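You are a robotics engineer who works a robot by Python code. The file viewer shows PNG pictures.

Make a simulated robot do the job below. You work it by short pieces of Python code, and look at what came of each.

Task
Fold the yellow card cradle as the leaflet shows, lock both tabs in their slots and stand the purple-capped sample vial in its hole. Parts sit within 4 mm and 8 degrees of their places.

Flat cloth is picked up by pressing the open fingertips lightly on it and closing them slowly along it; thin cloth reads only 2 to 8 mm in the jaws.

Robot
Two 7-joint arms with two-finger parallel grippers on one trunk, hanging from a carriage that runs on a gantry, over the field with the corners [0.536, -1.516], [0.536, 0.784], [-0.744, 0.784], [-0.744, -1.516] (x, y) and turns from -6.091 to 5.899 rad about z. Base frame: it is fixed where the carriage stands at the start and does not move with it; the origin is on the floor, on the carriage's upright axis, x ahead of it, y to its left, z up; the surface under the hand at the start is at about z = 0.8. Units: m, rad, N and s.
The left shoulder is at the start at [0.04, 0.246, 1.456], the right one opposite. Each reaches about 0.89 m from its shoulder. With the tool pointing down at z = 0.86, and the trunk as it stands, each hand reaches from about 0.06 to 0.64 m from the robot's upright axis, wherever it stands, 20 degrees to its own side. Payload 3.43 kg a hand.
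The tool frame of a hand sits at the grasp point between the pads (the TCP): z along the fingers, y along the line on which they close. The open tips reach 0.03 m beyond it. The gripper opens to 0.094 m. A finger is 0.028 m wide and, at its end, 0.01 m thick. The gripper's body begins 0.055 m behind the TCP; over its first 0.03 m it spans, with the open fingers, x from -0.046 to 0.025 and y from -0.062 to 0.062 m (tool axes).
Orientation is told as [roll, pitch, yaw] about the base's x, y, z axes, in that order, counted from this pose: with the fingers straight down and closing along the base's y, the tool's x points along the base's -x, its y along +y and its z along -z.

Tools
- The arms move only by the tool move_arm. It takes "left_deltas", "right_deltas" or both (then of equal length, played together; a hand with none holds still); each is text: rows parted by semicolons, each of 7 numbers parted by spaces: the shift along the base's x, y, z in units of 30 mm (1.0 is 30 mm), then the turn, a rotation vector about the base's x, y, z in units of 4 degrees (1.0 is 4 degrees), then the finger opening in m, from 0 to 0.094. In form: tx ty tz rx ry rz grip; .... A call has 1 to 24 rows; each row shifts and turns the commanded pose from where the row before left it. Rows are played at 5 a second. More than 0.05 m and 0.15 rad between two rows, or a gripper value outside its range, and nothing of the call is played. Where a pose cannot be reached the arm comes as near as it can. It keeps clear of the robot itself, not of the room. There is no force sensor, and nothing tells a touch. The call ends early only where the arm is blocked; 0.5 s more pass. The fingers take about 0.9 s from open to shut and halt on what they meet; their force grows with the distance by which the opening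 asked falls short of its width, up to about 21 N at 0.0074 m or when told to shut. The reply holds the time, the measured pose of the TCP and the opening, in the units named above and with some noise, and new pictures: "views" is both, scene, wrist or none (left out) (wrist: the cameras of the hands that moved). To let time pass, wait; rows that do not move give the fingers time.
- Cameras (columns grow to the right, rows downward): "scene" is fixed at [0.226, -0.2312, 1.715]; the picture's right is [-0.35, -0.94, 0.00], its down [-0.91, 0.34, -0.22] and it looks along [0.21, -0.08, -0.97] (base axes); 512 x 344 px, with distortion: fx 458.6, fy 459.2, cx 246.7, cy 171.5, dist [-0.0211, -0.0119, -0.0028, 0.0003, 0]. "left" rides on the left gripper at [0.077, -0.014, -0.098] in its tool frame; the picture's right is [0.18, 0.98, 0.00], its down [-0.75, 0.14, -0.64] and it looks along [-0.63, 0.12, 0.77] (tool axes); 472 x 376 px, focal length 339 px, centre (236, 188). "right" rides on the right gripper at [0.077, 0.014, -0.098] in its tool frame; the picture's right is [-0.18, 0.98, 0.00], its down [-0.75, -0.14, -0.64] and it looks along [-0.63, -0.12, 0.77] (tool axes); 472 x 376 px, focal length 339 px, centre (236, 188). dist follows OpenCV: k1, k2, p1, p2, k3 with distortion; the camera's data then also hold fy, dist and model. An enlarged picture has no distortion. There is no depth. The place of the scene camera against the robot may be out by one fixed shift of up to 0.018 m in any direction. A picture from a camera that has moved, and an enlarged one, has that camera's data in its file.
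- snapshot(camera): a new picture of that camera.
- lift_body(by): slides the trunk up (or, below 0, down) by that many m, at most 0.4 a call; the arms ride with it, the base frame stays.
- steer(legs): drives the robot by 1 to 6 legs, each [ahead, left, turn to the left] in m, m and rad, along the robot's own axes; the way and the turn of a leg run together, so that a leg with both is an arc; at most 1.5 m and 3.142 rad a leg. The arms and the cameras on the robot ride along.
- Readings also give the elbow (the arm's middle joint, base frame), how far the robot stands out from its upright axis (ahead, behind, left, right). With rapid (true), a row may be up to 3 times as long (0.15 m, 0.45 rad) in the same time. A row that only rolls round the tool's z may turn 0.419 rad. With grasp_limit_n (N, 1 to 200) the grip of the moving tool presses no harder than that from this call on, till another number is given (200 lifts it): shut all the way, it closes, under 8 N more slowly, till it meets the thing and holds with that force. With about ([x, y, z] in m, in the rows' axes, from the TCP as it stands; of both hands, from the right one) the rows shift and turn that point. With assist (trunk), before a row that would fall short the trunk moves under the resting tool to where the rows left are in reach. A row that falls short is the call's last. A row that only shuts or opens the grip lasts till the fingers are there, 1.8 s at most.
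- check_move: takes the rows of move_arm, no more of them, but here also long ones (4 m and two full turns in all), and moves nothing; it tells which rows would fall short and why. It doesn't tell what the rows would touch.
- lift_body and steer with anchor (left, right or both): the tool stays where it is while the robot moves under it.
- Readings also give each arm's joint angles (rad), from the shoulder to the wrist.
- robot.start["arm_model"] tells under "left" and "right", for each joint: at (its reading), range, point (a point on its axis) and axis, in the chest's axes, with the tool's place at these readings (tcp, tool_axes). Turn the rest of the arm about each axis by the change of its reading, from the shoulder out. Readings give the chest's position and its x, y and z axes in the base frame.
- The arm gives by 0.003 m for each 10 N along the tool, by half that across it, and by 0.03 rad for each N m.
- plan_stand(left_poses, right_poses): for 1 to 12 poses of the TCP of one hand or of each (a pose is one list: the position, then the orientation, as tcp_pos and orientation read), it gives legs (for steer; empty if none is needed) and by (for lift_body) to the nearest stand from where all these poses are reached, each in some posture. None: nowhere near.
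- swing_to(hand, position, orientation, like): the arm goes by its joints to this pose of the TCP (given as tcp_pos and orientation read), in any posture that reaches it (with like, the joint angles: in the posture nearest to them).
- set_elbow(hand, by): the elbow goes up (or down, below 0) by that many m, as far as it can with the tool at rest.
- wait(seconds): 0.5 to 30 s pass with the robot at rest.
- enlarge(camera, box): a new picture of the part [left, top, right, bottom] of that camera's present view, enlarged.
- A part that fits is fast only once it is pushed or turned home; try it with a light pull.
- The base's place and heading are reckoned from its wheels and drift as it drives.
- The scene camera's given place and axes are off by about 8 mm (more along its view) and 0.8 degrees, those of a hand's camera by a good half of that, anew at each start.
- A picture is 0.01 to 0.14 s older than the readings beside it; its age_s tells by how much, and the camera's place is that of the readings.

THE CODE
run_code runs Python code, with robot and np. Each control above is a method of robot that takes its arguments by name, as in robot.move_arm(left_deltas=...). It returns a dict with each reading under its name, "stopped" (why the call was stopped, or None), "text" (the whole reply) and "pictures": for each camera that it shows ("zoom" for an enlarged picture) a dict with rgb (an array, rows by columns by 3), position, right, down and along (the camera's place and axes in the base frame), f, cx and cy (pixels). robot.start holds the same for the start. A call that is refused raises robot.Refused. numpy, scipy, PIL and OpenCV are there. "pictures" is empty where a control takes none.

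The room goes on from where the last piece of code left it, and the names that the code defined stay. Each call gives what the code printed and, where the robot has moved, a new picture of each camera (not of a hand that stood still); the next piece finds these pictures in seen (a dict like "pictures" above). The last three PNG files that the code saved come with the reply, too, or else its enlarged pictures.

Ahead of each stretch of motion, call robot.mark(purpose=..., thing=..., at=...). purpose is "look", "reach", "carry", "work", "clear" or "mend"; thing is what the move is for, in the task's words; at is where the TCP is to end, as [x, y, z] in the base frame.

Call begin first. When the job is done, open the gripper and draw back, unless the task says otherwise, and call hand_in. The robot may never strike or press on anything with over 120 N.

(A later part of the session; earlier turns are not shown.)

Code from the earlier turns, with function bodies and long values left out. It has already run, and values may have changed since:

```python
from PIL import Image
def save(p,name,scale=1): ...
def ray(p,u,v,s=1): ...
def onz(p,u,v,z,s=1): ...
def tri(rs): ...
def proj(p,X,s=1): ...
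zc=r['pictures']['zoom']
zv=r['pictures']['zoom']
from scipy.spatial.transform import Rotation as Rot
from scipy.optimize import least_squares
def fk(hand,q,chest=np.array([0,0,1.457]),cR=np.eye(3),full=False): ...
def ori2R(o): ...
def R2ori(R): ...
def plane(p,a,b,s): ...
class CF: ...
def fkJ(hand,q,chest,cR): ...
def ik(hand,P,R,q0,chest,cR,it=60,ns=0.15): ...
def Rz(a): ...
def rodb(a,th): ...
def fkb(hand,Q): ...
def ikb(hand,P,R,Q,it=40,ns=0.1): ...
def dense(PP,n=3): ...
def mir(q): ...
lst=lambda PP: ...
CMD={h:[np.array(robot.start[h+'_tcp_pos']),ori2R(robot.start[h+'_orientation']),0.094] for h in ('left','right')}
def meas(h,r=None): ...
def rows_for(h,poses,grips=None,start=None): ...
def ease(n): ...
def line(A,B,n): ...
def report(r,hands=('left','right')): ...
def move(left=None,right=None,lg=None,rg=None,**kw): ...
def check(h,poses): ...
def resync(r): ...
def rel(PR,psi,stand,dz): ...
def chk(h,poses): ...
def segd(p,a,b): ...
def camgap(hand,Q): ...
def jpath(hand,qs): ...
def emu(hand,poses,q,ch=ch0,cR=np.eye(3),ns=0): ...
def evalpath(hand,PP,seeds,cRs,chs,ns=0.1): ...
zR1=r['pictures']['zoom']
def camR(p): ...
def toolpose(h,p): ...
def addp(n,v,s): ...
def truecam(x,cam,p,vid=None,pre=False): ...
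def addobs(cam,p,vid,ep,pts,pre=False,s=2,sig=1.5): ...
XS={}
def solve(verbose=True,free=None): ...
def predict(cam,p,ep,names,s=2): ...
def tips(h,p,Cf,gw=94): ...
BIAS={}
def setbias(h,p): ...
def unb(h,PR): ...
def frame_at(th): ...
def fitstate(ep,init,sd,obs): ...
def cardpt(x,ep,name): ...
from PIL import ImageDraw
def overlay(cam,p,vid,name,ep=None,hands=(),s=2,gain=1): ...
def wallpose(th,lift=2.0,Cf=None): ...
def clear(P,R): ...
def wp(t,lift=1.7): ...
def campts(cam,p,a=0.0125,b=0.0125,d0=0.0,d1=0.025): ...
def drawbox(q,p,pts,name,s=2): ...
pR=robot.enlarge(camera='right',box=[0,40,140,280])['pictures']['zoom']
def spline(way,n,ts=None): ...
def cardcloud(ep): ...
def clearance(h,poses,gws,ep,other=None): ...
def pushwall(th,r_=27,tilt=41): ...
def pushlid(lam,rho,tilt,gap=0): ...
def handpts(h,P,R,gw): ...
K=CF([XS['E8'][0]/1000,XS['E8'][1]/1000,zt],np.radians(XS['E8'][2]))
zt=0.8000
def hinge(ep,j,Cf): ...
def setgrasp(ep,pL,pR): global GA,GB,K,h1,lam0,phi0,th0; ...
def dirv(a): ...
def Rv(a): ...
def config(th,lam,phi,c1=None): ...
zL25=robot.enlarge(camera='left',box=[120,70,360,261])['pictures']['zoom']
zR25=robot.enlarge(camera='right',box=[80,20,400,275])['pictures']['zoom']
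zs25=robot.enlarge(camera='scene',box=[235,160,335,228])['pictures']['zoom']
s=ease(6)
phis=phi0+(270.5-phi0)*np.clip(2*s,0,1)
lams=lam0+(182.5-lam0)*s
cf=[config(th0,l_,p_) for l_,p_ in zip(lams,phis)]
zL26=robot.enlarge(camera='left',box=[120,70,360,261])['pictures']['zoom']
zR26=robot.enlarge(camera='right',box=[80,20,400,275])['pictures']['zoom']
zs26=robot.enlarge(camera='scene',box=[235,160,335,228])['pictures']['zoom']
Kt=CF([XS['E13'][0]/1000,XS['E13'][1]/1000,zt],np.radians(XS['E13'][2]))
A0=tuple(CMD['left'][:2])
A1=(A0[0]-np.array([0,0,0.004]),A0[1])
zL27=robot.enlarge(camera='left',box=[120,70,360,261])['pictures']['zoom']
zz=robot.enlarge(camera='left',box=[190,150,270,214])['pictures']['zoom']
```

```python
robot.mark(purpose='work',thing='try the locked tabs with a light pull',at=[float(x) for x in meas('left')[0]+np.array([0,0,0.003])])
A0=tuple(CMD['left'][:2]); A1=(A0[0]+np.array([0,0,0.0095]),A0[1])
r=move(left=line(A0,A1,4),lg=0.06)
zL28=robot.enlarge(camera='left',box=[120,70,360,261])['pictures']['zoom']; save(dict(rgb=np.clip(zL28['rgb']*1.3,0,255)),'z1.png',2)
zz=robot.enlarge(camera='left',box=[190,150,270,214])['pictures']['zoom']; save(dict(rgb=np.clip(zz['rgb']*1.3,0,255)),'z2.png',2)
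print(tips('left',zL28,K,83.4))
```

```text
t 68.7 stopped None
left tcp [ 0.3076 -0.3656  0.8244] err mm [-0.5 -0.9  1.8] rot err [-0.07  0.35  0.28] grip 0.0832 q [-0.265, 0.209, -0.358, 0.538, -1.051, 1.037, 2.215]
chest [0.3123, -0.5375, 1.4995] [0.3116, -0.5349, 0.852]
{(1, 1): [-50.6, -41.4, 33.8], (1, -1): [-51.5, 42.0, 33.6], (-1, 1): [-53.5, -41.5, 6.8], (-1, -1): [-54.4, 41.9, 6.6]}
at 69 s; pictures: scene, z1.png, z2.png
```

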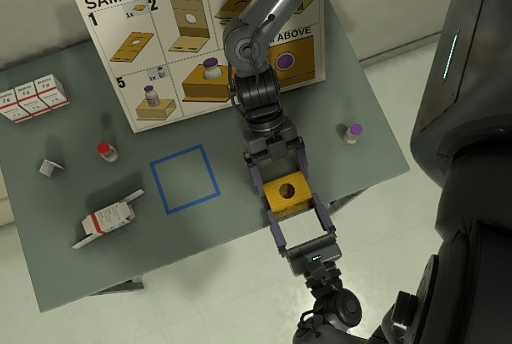

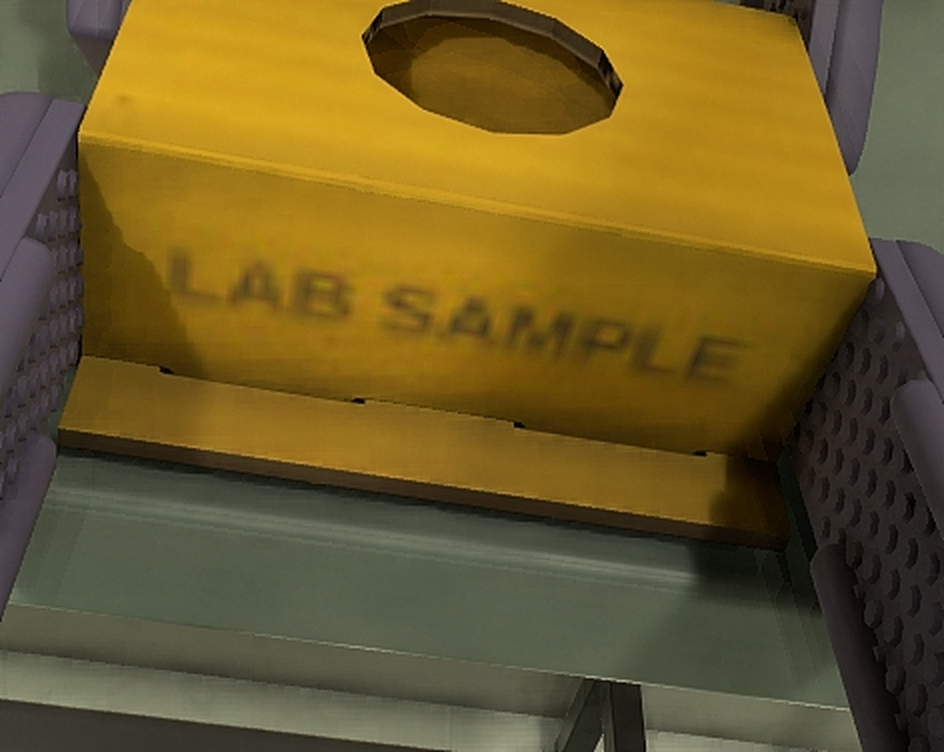

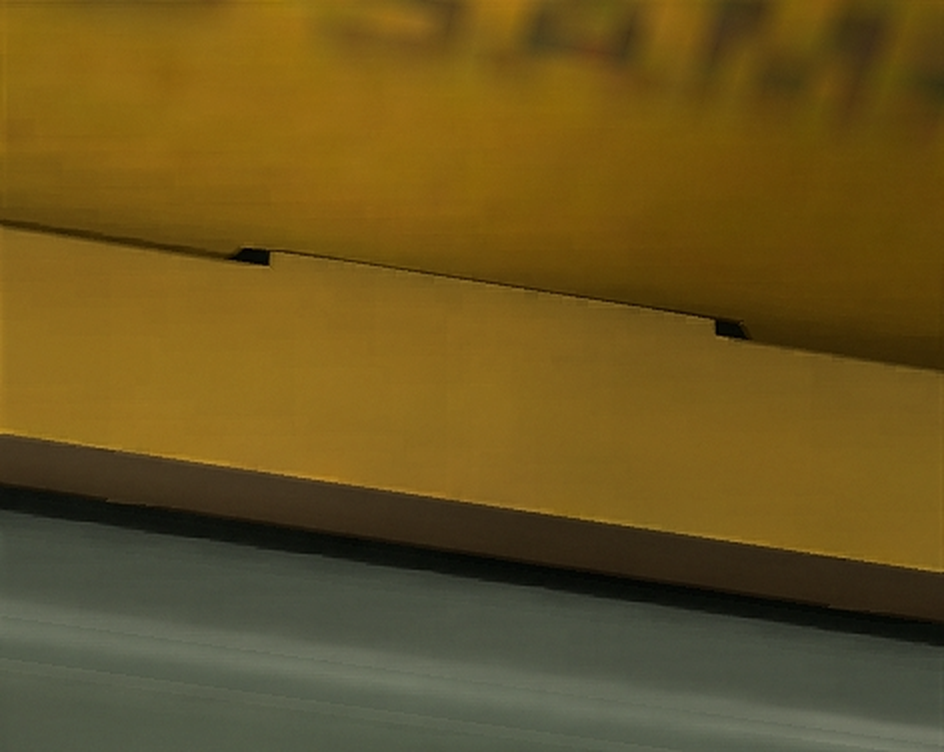

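```python
K=CF([XS['E13'][0]/1000,XS['E13'][1]/1000,zt],np.radians(XS['E13'][2]))
A0=tuple(CMD['left'][:2]); A1=(A0[0]-np.array([0,0,0.002]),A0[1])
Aend=K.pose(-125,20,75,-62,True)
pA=[A1]*4+spline([A1,K.pose(-82,0,36,-80,True),Aend],9)
print(chk('left',pA))
robot.mark(purpose='clear',thing='yellow card cradle',at=[float(x) for x in Aend[0]])
r=move(left=pA,lg=[0.06]+[0.094]*12)
zL29=robot.enlarge(camera='left',box=[100,0,340,191])['pictures']['zoom']; save(dict(rgb=np.clip(zL29['rgb']*1.3,0,255)),'z1.png',2)
zs29=robot.enlarge(camera='scene',box=[245,115,375,215])['pictures']['zoom']; save(zs29,'z2.png',2)
zv29=robot.enlarge(camera='scene',box=[310,105,395,162])['pictures']['zoom']; save(zv29,'z3.png',2)
```

```text
every row is in reach
t 71.8 stopped None
left tcp [ 0.2394 -0.3464  0.8904] err mm [ 0.9 -1.4  1.3] rot err [ 0.05 -0.17  0.19] grip 0.094 q [-0.848, 0.033, 0.328, 1.52, -1.072, 0.169, 2.51]
chest [0.3123, -0.5375, 1.499] [0.3116, -0.5349, 0.852]
at 72 s; pictures: scene, left, z1.png, z2.png, z3.png
```

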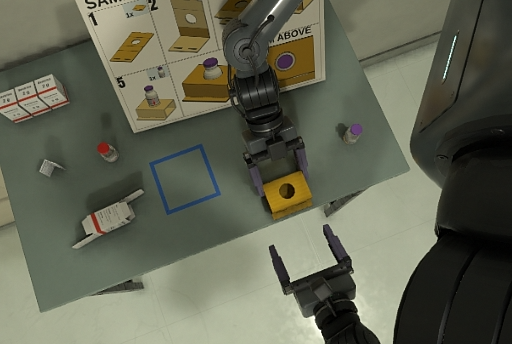

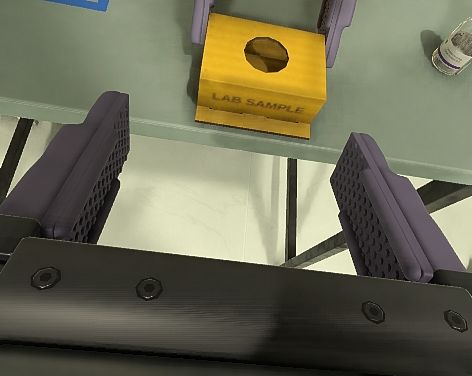

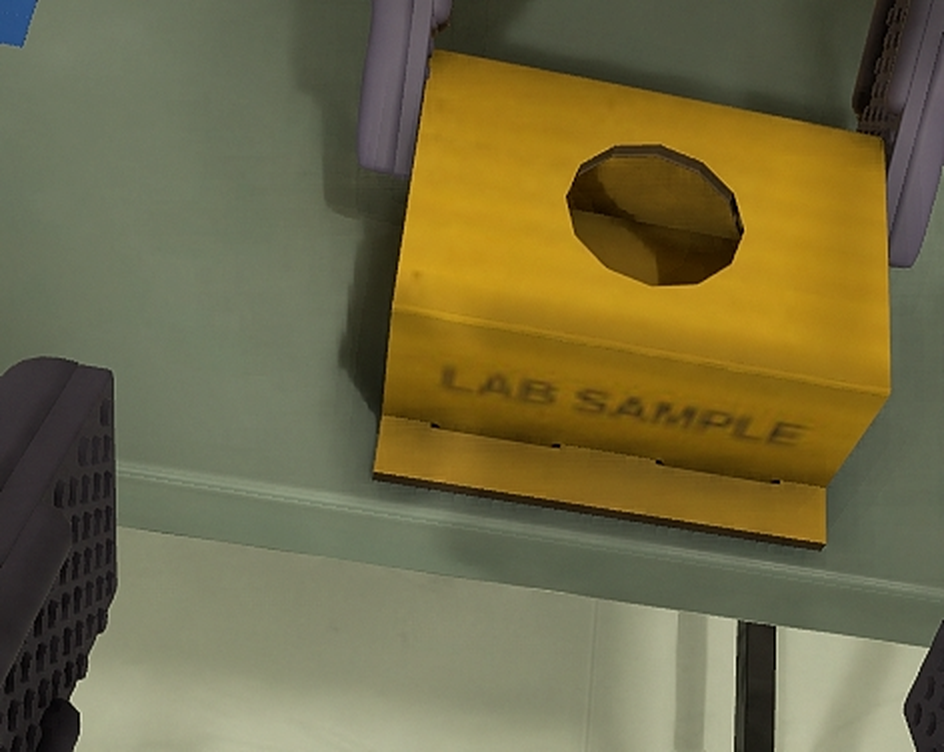

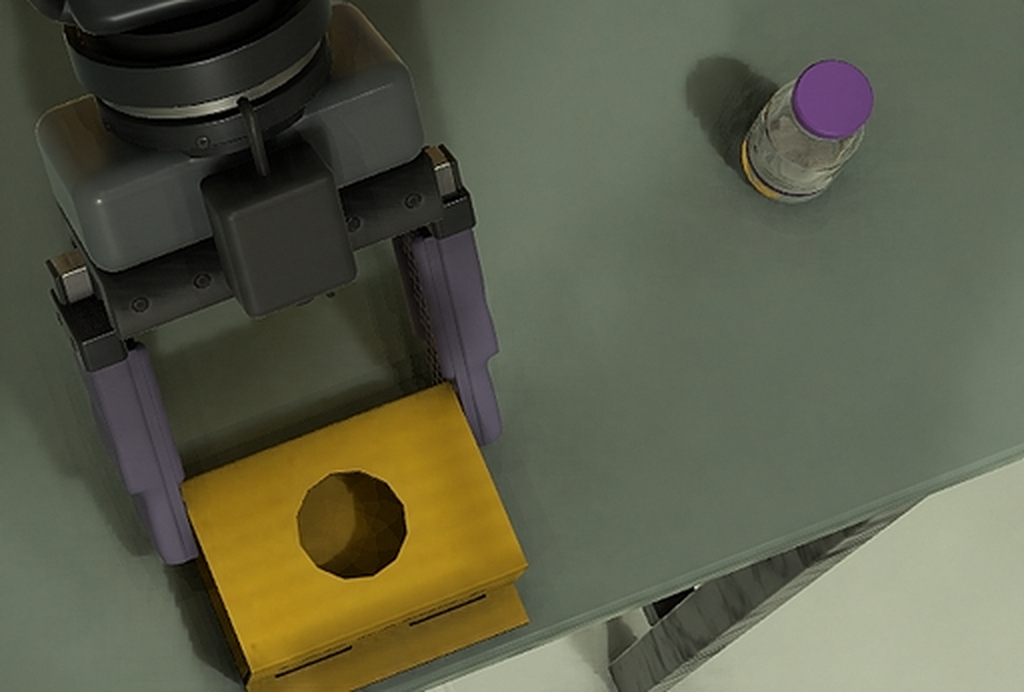

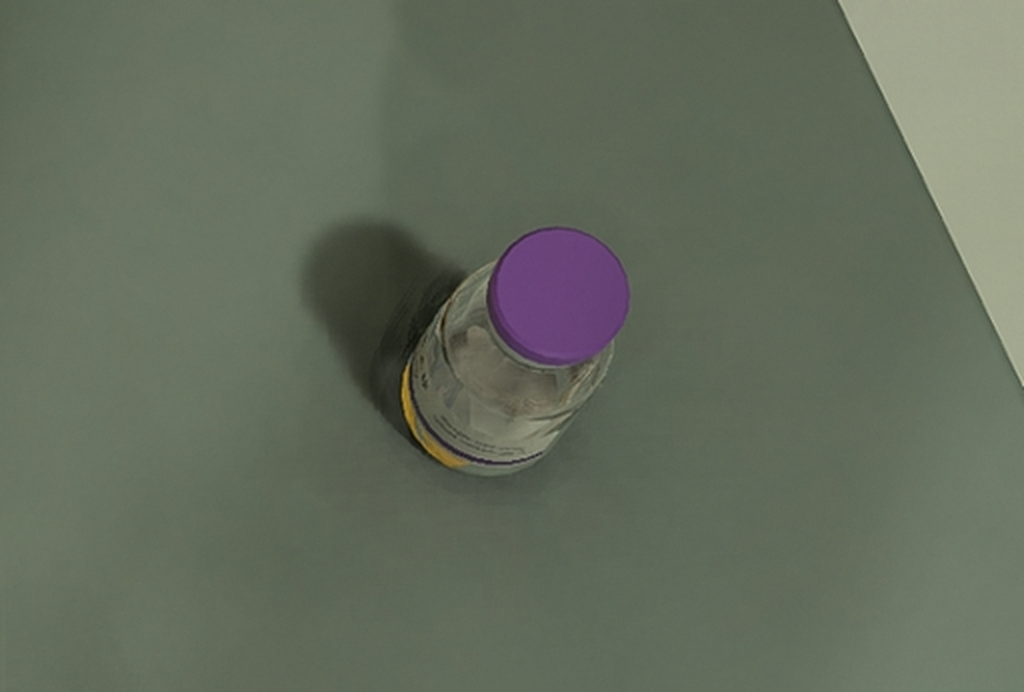

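```python
q1=truecam(XS,'scene',zv29); q2=truecam(XS,'right',zR1,'vR1'); q3=truecam(XS,'right',zv,'vR0',True); q4=truecam(XS,'right',pR,'vR9')
cap,e=tri([ray(q1,562,292.5,2),ray(q2,632.5,208,2),ray(q3,405,534,2),ray(q4,740,297,2)]); print(cap,np.array(e)*1e3)
def drawvial(q,p,name,c,prof,s=2,gain=1.3):
    im=Image.fromarray(np.clip(np.asarray(p['rgb'])*gain,0,255).astype(np.uint8)); im=im.resize((im.width*s,im.height*s),Image.LANCZOS); d=ImageDraw.Draw(im)
    for z,r_ in prof: d.line([tuple(proj(q,np.array([c[0]+r_/1e3*np.cos(a),c[1]+r_/1e3*np.sin(a),zt+z/1e3]),s)) for a in np.linspace(0,6.284,40)],fill=(0,255,0))
    im.save(name)
H=(cap[2]-zt)*1e3; prof=[(0,14.5),(40,14.5),(H-5,11),(H,10.7)]
drawvial(q4,pR,'z1.png',cap,prof); drawvial(q1,zv29,'z2.png',cap,prof)
zv30=robot.enlarge(camera='left',box=[392,15,472,79])['pictures']['zoom']; drawvial(truecam(XS,'left',zv30),zv30,'z3.png',cap,prof)
qq=truecam(XS,'right',zc,'vR0',True); hp=np.array([onz(qq,*uv,zt+0.0024,2) for uv in ((560,135),(621,140),(667,172),(688,222),(681,276),(642,321),(586,344),(527,339),(480,308),(458,259),(466,205),(503,161))]); print('hole corner radius',np.linalg.norm(hp-hp.mean(0),axis=1).mean()*1e3)
```

```text
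[ 0.421  -0.5363  0.8591] [0.4143 0.1967 0.1947 0.5175]
hole corner radius 15.798609995544954
at 72 s; pictures: z1.png, z2.png, z3.png
```

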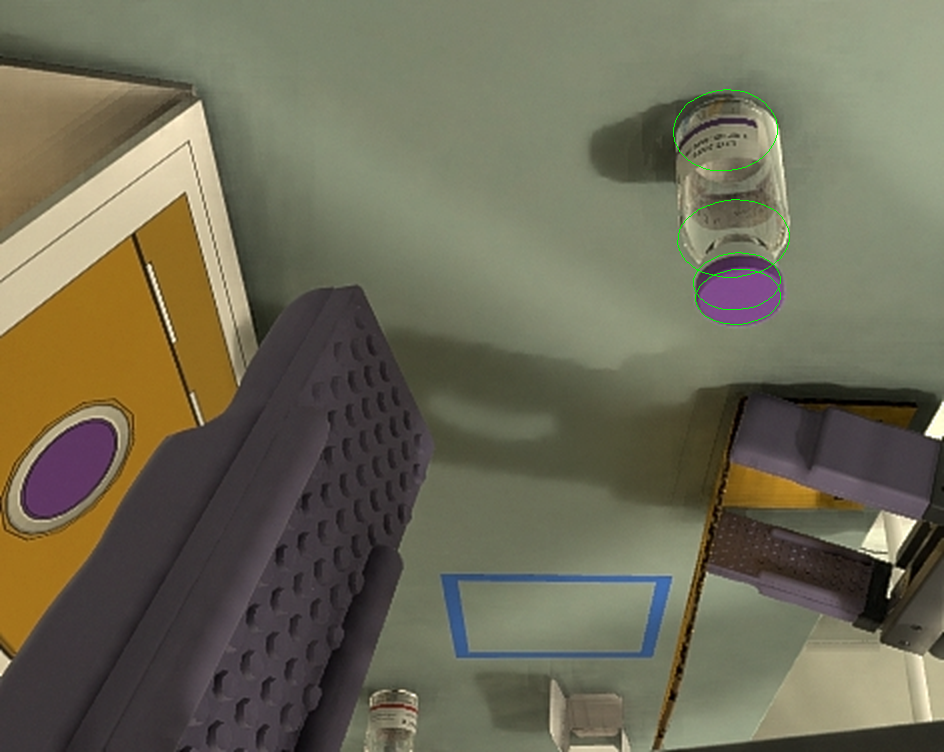

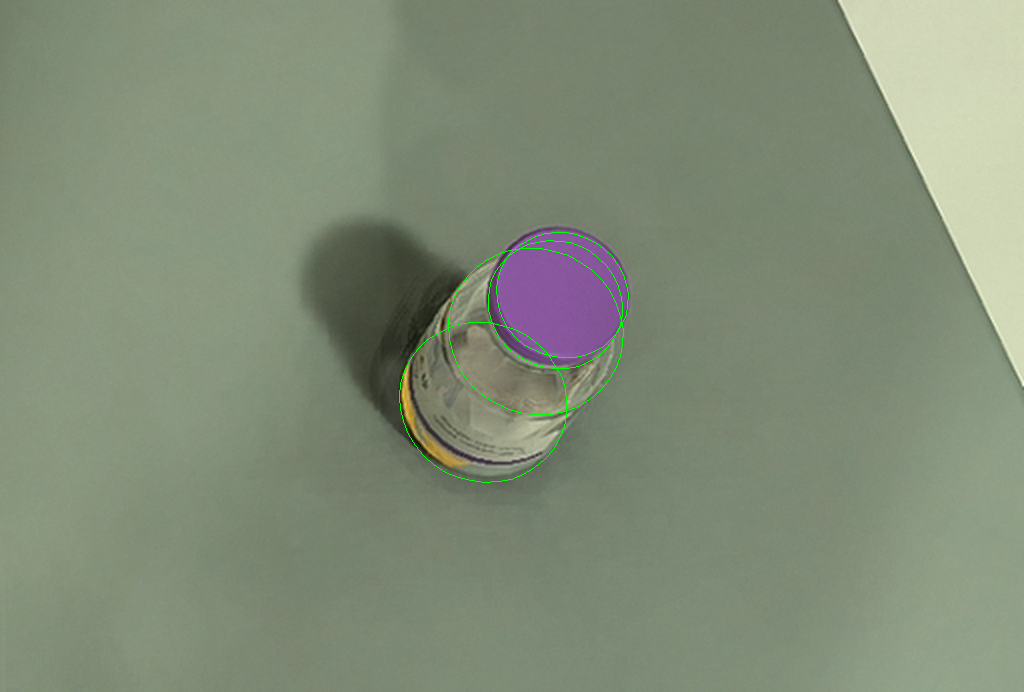

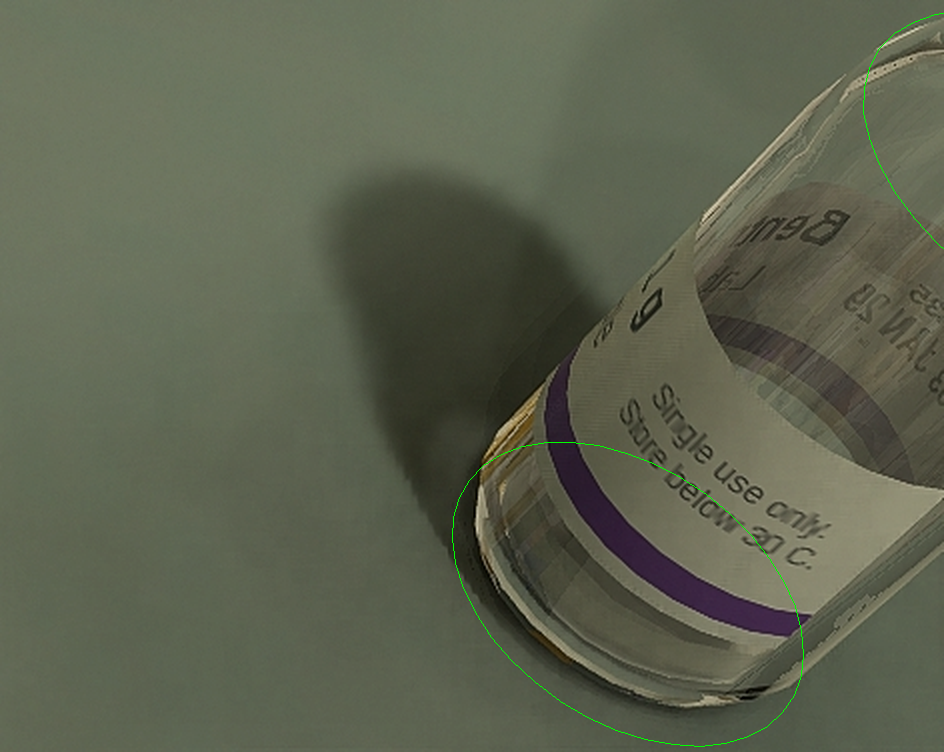

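```python
vialc=np.array([[cap[0],cap[1],zt+z] for z in np.linspace(0,0.05,6)])
B0=tuple(CMD['right'][:2]); piv=K.P(-28,0,0); Ry=Rz(np.radians(-4))
B1=(piv+Ry@(B0[0]-piv)+0.02*K.u,Ry@B0[1])
XS['tmp']=np.array([*((piv+Ry@(K.o-piv)+0.02*K.u)[:2]*1e3),np.degrees(K.ang)-4,90,90,90,0,0]); K2=CF([XS['tmp'][0]/1e3,XS['tmp'][1]/1e3,zt],np.radians(XS['tmp'][2]))
Rv0=K.R(0,True); Vpre=(np.array([cap[0],cap[1],zt+0.085+0.03]),Rv0)
pB1=line(B0,B1,5)
pB2=spline([B1,K2.pose(-8,0,55,36,True),K2.pose(-3,-70,95,16,True),Vpre],15)
clearance('right',pB1[-1:]+pB2,0.094,'tmp'); XS.pop('tmp')
Vg=(np.array([cap[0],cap[1],zt+0.048+0.03]),Rv0); Hc=K2.P(-28.3,0,0)
rest=[Vg,(Vg[0]+[0,0,0.05],Rv0),(Hc+[0,0,0.128],Rv0),(Hc+[0,0,0.08],Rv0),(Hc+[0,0,0.15],Rv0)]
print(chk('right',pB1[-1:]+pB2+rest))
```

```text
1 leaflet 19 table 2 vial 89 card: fin 5 body 62 cam 133 
2 leaflet 27 table 12 vial 89 card: fin 5 body 70 cam 134 
3 leaflet 37 table 26 vial 89 card: fin 5 body 81 cam 138 
4 leaflet 48 table 40 vial 89 card: fin 9 body 92 cam 144 
5 leaflet 59 table 51 vial 91 card: fin 20 body 103 cam 151 
6 leaflet 73 table 63 vial 88 card: fin 31 body 114 cam 159 
7 leaflet 88 table 75 vial 78 card: fin 43 body 125 cam 169 
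8 leaflet 104 table 84 vial 64 card: fin 52 body 135 cam 180 
9 leaflet 116 table 90 vial 50 card: fin 58 body 143 cam 190 
10 leaflet 125 table 91 vial 39 card: fin 60 body 145 cam 197 
11 leaflet 131 table 91 vial 30 card: fin 61 body 146 cam 204 
12 leaflet 135 table 91 vial 26 card: fin 62 body 147 cam 212 
13 leaflet 138 table 90 vial 26 card: fin 67 body 150 cam 220 
14 leaflet 139 table 89 vial 31 card: fin 73 body 152 cam 227 
15 leaflet 140 table 87 vial 37 card: fin 80 body 155 cam 234 
16 leaflet 140 table 85 vial 44 card: fin 87 body 157 cam 239 
every row is in reach
at 72 s; pictures: scene
```

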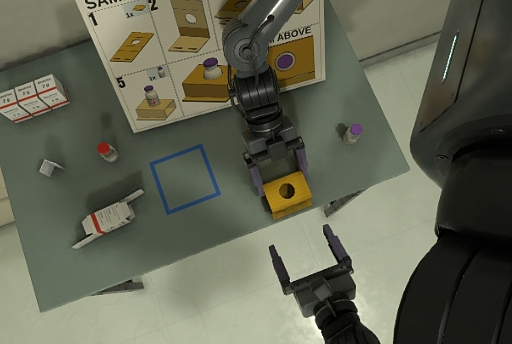

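```python
robot.mark(purpose='carry',thing='yellow card cradle',at=[float(x) for x in B1[0]])
r=move(right=pB1+[B1]*4,rg=[0.06]*6+[0.094]*3)
robot.mark(purpose='reach',thing='purple-capped sample vial',at=[float(x) for x in Vg[0]])
r=move(right=pB2,rg=list(np.interp(np.arange(15),[0,4,13,14],[0.094,0.094,0.045,0.045])))
zR31=robot.enlarge(camera='right',box=[140,20,340,179])['pictures']['zoom']; save(dict(rgb=np.clip(zR31['rgb']*1.2,0,255)),'z1.png',2)
zL31=robot.enlarge(camera='left',box=[170,0,350,143])['pictures']['zoom']; save(zL31,'z2.png',2)
zs31=robot.enlarge(camera='scene',box=[240,155,325,212])['pictures']['zoom']; save(zs31,'z3.png',2)
```

```text
t 74.1 stopped None
right tcp [ 0.4189 -0.3703  0.8328] err mm [-0.8 -1.2 -0.2] rot err [ 0.12  0.23 -0.04] grip 0.0941 q [0.457, 0.283, -1.456, 1.134, -0.869, -0.023, -0.166]
chest [0.3123, -0.5375, 1.499] [0.3116, -0.5349, 0.852]
t 77.6 stopped None
right tcp [ 0.4206 -0.5375  0.9147] err mm [-0.4 -1.2 -0.3] rot err [-0.28  0.29  0.09] grip 0.0444 q [0.387, 0.51, -1.726, 1.951, -1.063, -1.21, 0.468]
chest [0.3123, -0.5375, 1.4992] [0.3116, -0.5349, 0.852]
at 78 s; pictures: scene, right, z1.png, z2.png, z3.png
```

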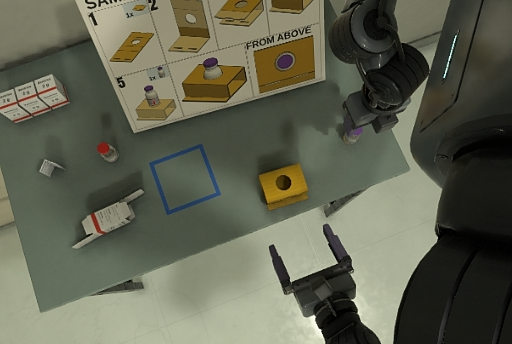

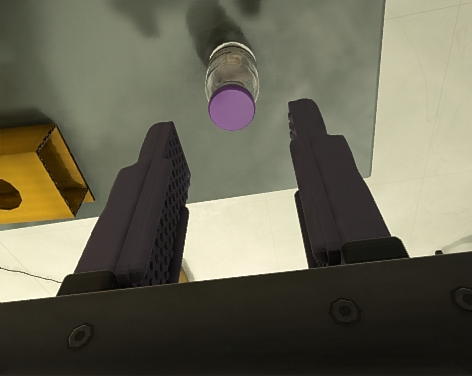

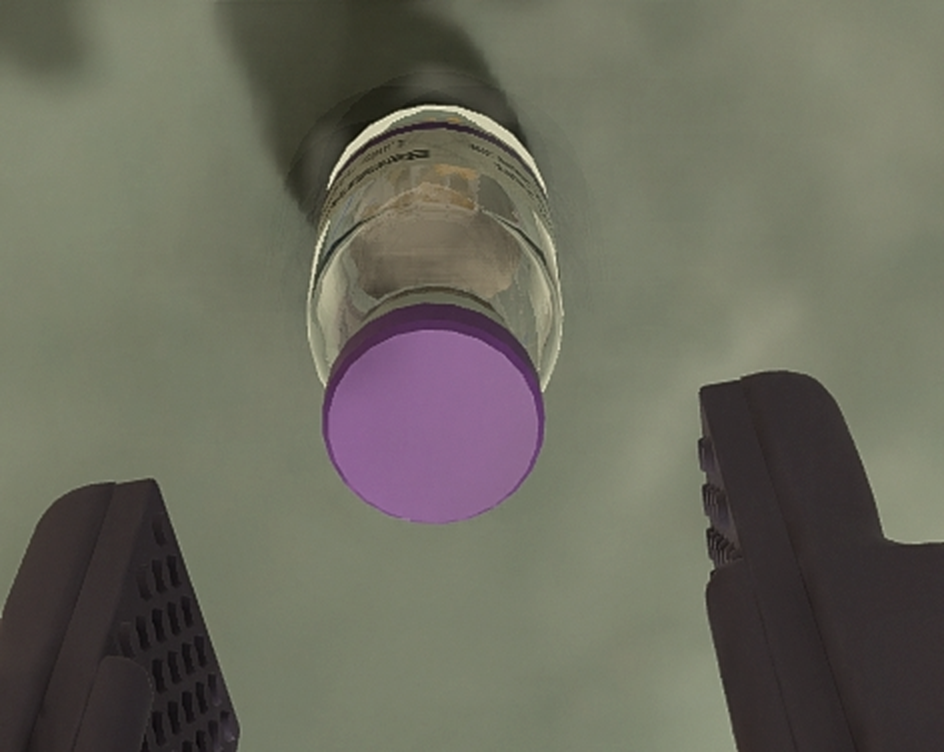

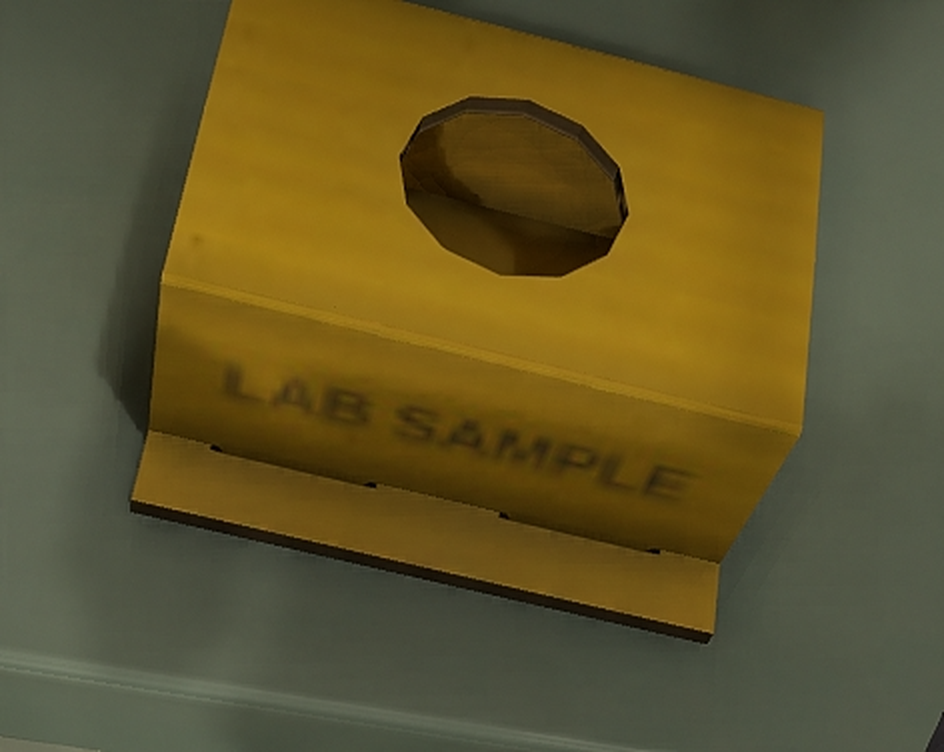

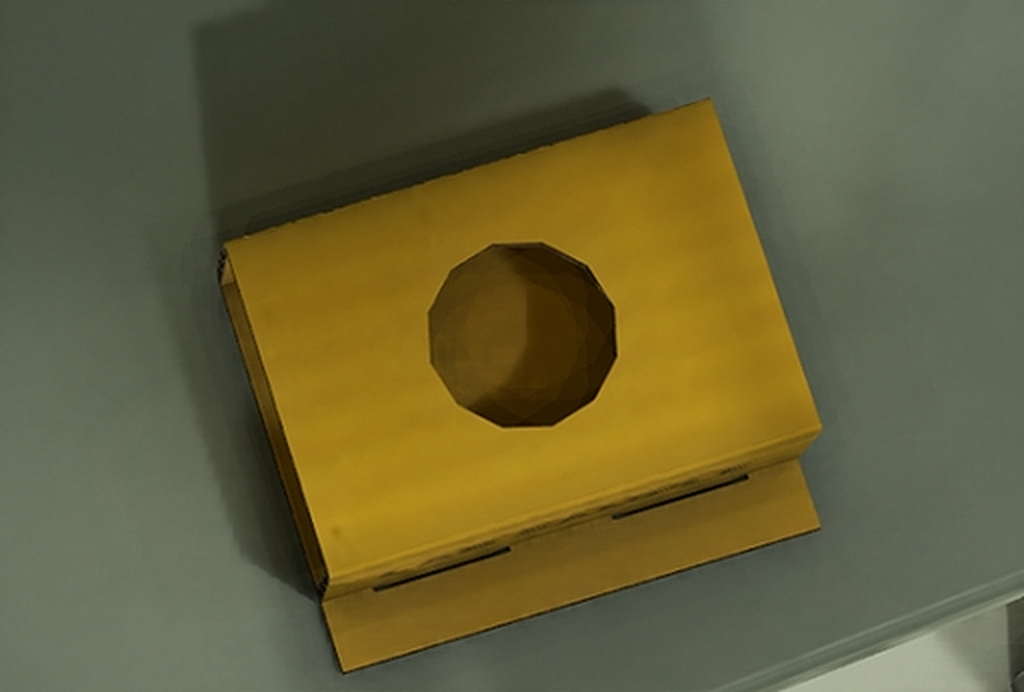

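```python
zR31b=robot.enlarge(camera='right',box=[0,115,135,230])['pictures']['zoom']; save(dict(rgb=np.clip(zR31b['rgb']*1.3,0,255)),'z1.png',2)
fitstate('E14',[410,-369,-4.5,90,90,90,0,0],[5,5,3,10,10,10,0.2,0.2],[
 ('left',zL31,'vL31',{'FL_':(149,430),'FR_':(720,562),'BL':(131,500),'BR':(714,634),'BL_':(130,511),'BR_':(709,644),'soiL':(375,488),'sooL':(210,450),'sooR':(660,554),'soiR':(500,517),'holL_':(514,186),'l0R_':(823,115)}),
 ('scene',zs31,None,{'holL_':(523,335),'soiL':(510,551),'sooL':(375,591),'sooR':(748,479),'soiR':(613,519),'BR':(820,526),'BL':(343,671),'FR_':(799,459),'FL_':(323,600)})])
K=CF([XS['E14'][0]/1000,XS['E14'][1]/1000,zt],np.radians(XS['E14'][2])); Hc=cardpt(XS,'E14','holL_'); print('hole',Hc,K.inv(Hc))
overlay('right',zR31b,None,'z2.png','E14',gain=1.3)
q=truecam(XS,'right',zR31); print('cap from the right camera',onz(q,433.5,426,cap[2],2),cap); P,R=toolpose('right',zR31); print('cap in tool',R.T@(onz(q,433.5,426,cap[2],2)-P))
```

```text
left vL31 E14 rms 1.08 worst l0R_ 2.8
  scene None E14 rms 0.82 worst FL_ 1.8
E14 [ 407.93 -368.44   -4.33   92.34   87.9    92.31    0.06   -0.23] sd [0.14 0.17 0.12 0.5  0.81 0.65 0.19 0.2 ]

hole [ 0.3785 -0.3662  0.8337] [-29.4862   0.      33.6874]
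cap from the right camera [ 0.4215 -0.5369  0.8591] [ 0.421  -0.5363  0.8591]
cap in tool [ 0.0006 -0.0019  0.0561]
at 78 s; pictures: z1.png, z2.png
```

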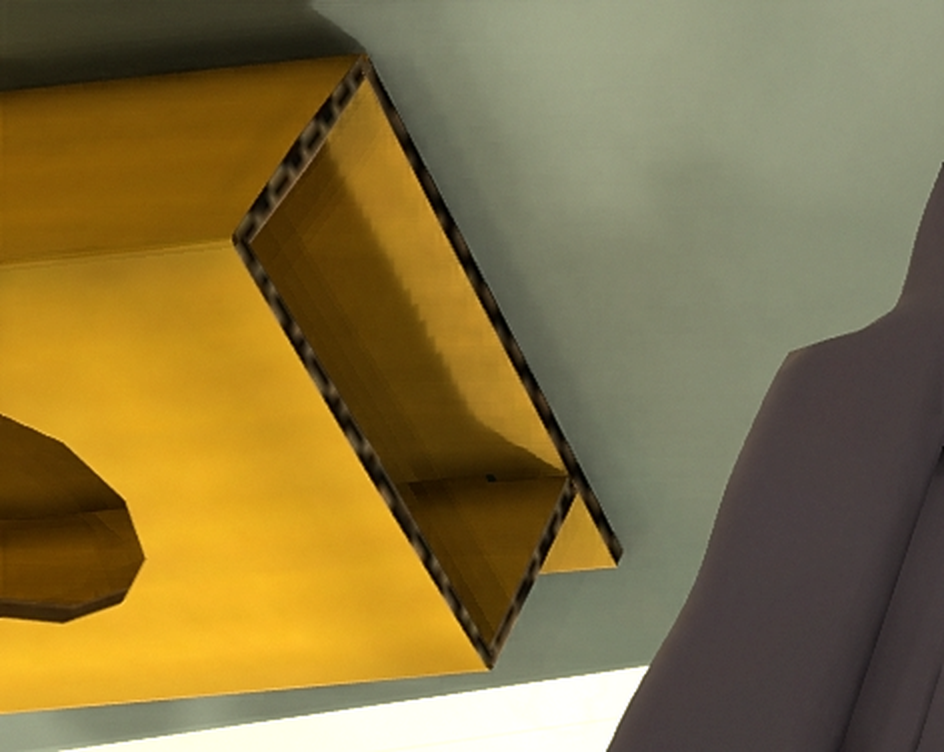

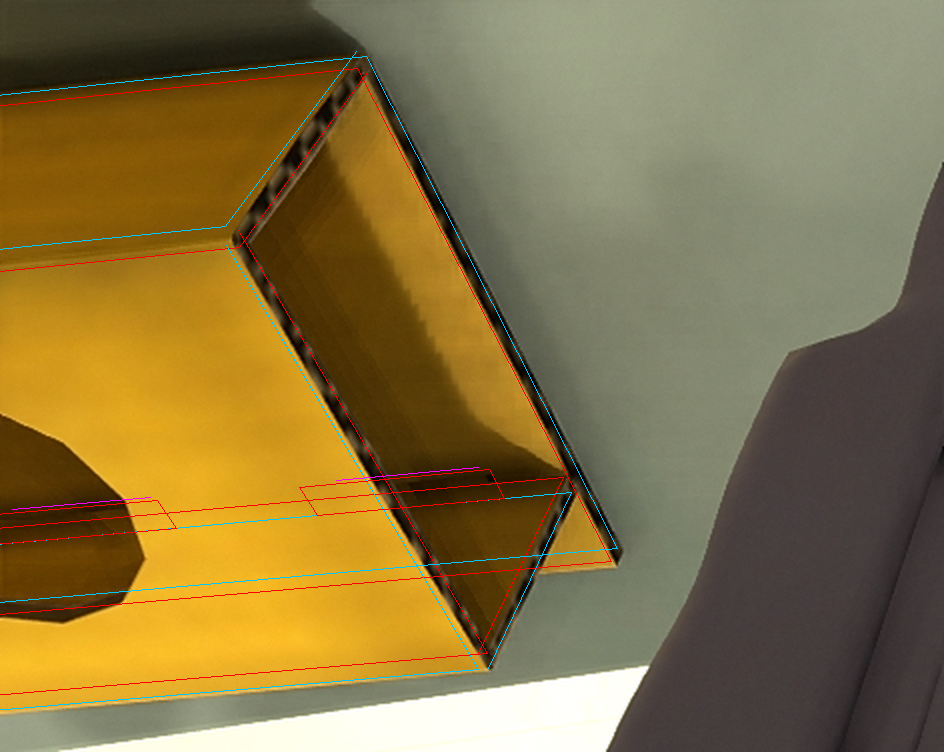

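```python
setbias('right',zR31)
Vg=(np.array([0.4213,-0.5367,zt+0.048+0.03]),Rv0)
pB=line(CMD['right'],unb('right',Vg),6)
r=move(right=pB+[pB[-1]]*2,rg=[0.045]*7+[0.0],grasp_limit_n=12)
zR32=robot.enlarge(camera='right',box=[140,40,340,199])['pictures']['zoom']; save(dict(rgb=np.clip(zR32['rgb']*1.2,0,255)),'z1.png',2)
print((toolpose('right',zR32)[0]-Vg[0])*1e3)
```

```text
right bias [ 0.1 -2.2  0.2] [-0.28  0.23  0.08]
t 80.9 stopped None
right tcp [ 0.4204 -0.534   0.878 ] err mm [-0.8  0.5  0.2] rot err [-0.17 -0.06  0.12] grip 0.0213 q [0.466, 0.473, -1.887, 1.84, -0.794, -1.141, 0.328]
chest [0.3123, -0.5375, 1.4992] [0.3116, -0.5349, 0.852]
[-1.0717  1.0271 -1.0214]
at 81 s; pictures: scene, right, z1.png
```

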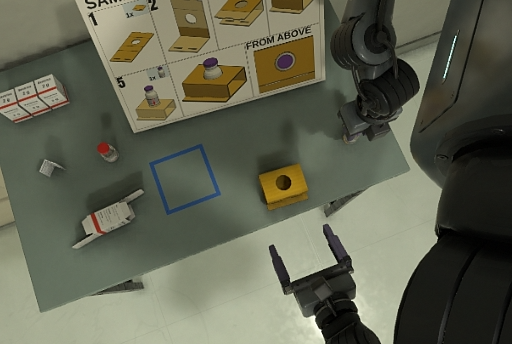

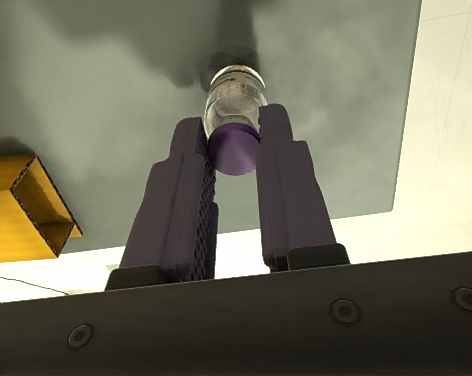

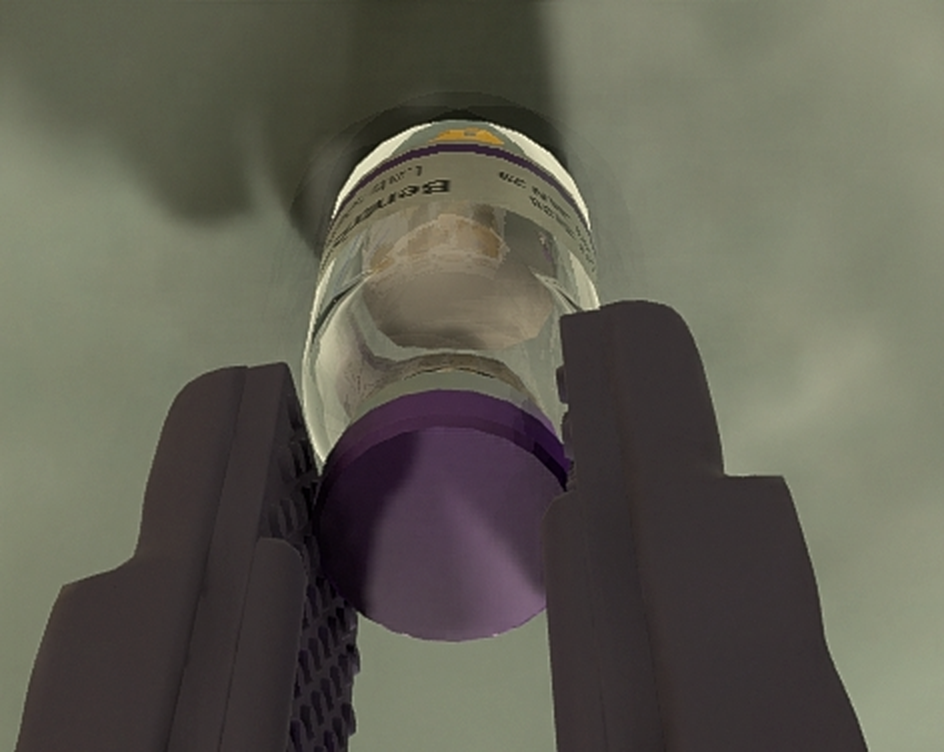

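```python
Pv,Rvv=toolpose('right',zR32); off=np.array([Pv[0]-0.4213,0,0]); zg=Pv[2]-zt
BIAS['right']=(np.array([-0.0005,-0.0012,-0.0004]),Rot.from_rotvec(np.radians([-0.2,0.1,0.1])).as_matrix())
def vp(x,y,zb): return (np.array([x,y,zt+zb/1e3+zg])+off,Rv0)
way=[(Pv,Rv0),vp(0.417,-0.52,30),vp(0.398,-0.44,58),vp(Hc[0]+0.001,Hc[1]-0.005,55),vp(Hc[0],Hc[1],38)]
pB=spline(way,16); print([K.inv(p[0]-[0,0,zg]).round(0).tolist() for p in pB]); print(chk('right',[unb('right',p) for p in pB]))
robot.mark(purpose='carry',thing='purple-capped sample vial',at=[float(x) for x in vp(Hc[0],Hc[1],2.4)[0]])
r=move(right=[unb('right',p) for p in pB],rg=0.0)
zR33=robot.enlarge(camera='right',box=[140,30,340,189])['pictures']['zoom']; save(dict(rgb=np.clip(zR33['rgb']*1.2,0,255)),'z1.png',2)
zL33=robot.enlarge(camera='left',box=[210,0,320,88])['pictures']['zoom']; save(dict(rgb=np.clip(zL33['rgb']*1.2,0,255)),'z2.png',2)
print((toolpose('right',zR33)[0]-way[-1][0])*1e3)
```

```text
[[24.0, -163.0, 8.0], [22.0, -159.0, 18.0], [20.0, -153.0, 27.0], [18.0, -145.0, 34.0], [14.0, -134.0, 41.0], [10.0, -120.0, 48.0], [5.0, -104.0, 53.0], [-1.0, -88.0, 57.0], [-6.0, -72.0, 58.0], [-11.0, -55.0, 58.0], [-18.0, -38.0, 58.0], [-23.0, -23.0, 57.0], [-27.0, -11.0, 56.0], [-29.0, -5.0, 55.0], [-30.0, -2.0, 48.0], [-31.0, -0.0, 38.0]]
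every row is in reach
t 84.4 stopped None
right tcp [ 0.3777 -0.3646  0.9157] err mm [-0.3  0.4  0.3] rot err [-0.2  -0.07  0.13] grip 0.0213 q [0.766, -0.037, -1.897, 1.522, -1.237, -0.792, 0.85]
chest [0.3116, -0.5371, 1.4987] [0.3116, -0.5349, 0.852]
[0.1307 0.3421 1.1449]
at 84 s; pictures: scene, right, z1.png, z2.png
```

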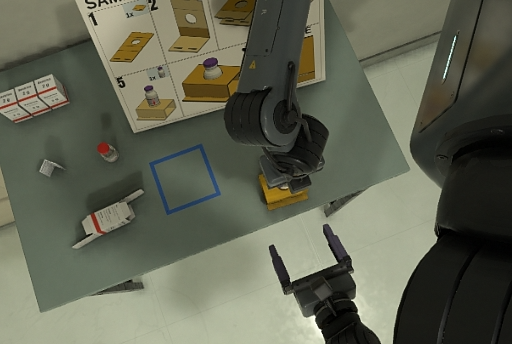

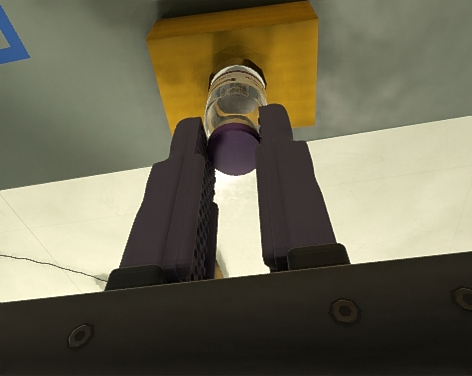

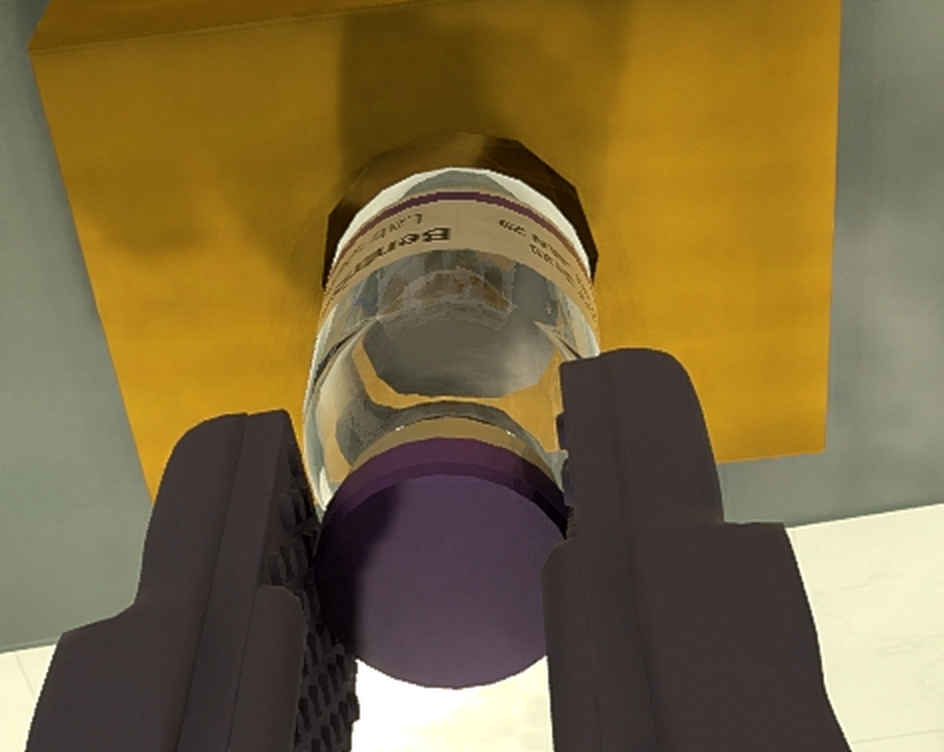

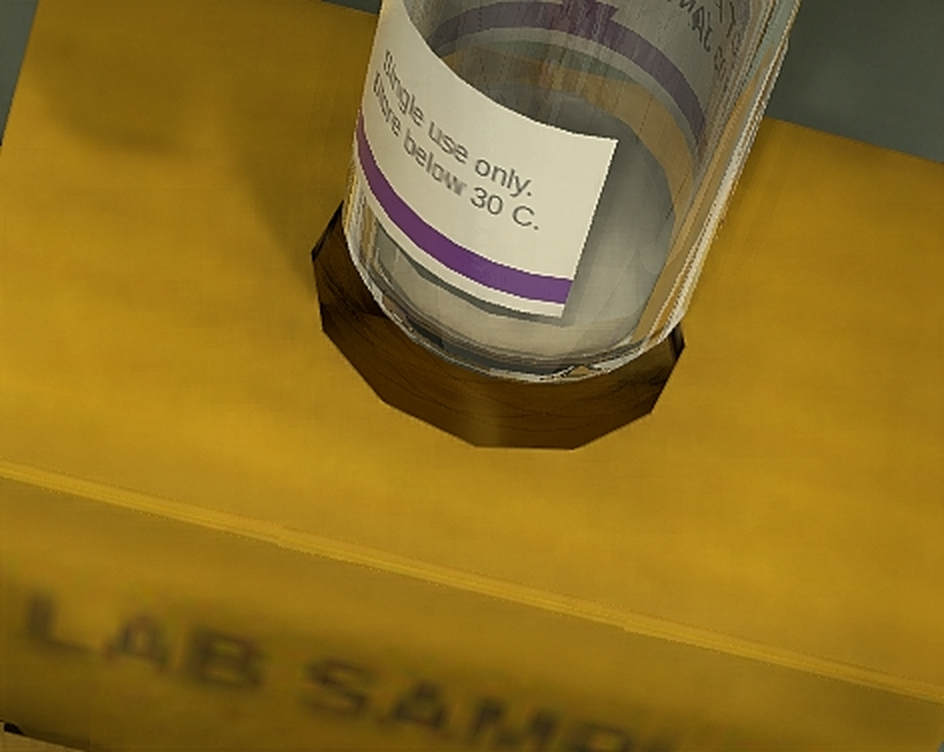

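```python
def circ(pts,r_):
    pts=np.array(pts)[:,:2]; f=least_squares(lambda c:np.linalg.norm(pts-c,axis=1)-r_,Hc[:2]); return f.x
zb=toolpose('right',zR33)[0][2]-zg
qr=truecam(XS,'right',zR33); ql=truecam(XS,'left',zL33)
hr=circ([onz(qr,*uv,Hc[2],2) for uv in ((330,215),(372,157),(443,130),(521,141),(576,189),(598,259))],0.0158)
hl=circ([onz(ql,*uv,Hc[2],2) for uv in ((311,256),(322,331),(386,403),(477,447),(573,450),(651,412),(686,343))],0.0158)
for dz_,rr in ((0.0015,0.0137),(0.002,0.0142)):
    vr=circ([onz(qr,*uv,zb+dz_,2) for uv in ((337,243),(370,197),(415,173),(460,167),(510,177),(555,207),(585,250))],rr)
    vl=circ([onz(ql,*uv,zb+dz_,2) for uv in ((344,235),(375,298),(430,350),(490,375),(550,381),(620,362),(672,322))],rr)
    print('vial-hole: right',(vr-hr)*1e3,'left',(vl-hl)*1e3)
print(zb,hr,hl,Hc)
```

```text
vial-hole: right [ 0.6956 -0.1038] left [-1.6833  0.5305]
vial-hole: right [0.2611 0.0022] left [-1.5792  0.575 ]
0.839144865009278 [ 0.3782 -0.3665] [ 0.3791 -0.3662] [ 0.3785 -0.3662  0.8337]
at 84 s; pictures: none, as the robot has not moved
```

```python
Pn=toolpose('right',zR33)[0]; drop=Pn[2]-(zt+zg+0.0024)+0.0003; print(drop)
B0=tuple(CMD['right'][:2]); fr=np.array([0.05,0.12,0.2,0.3,0.44,0.6,0.75,0.87,0.95,1.0])
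r=move(right=[(B0[0]+np.array([0,-0.0002,-drop*f_]),B0[1]) for f_ in fr],rg=0.0)
zR34=robot.enlarge(camera='right',box=[110,20,370,227])['pictures']['zoom']; save(dict(rgb=np.clip(zR34['rgb']*1.2,0,255)),'z1.png',2)
zL34=robot.enlarge(camera='left',box=[170,0,350,143])['pictures']['zoom']; save(zL34,'z2.png',2)
print(toolpose('right',zR34)[0]-np.array([0,0,zg]))
```

```text
0.037044865009277984
t 86.6 stopped None
right tcp [ 0.3776 -0.3652  0.8806] err mm [-0.4  0.   2.3] rot err [-0.2  -0.19  0.13] grip 0.0213 q [0.744, -0.051, -1.963, 1.417, -1.094, -0.768, 0.738]
chest [0.3125, -0.5357, 1.4987] [0.3116, -0.5349, 0.852]
[ 0.3762 -0.3669  0.803 ]
at 87 s; pictures: scene, right, z1.png, z2.png
```

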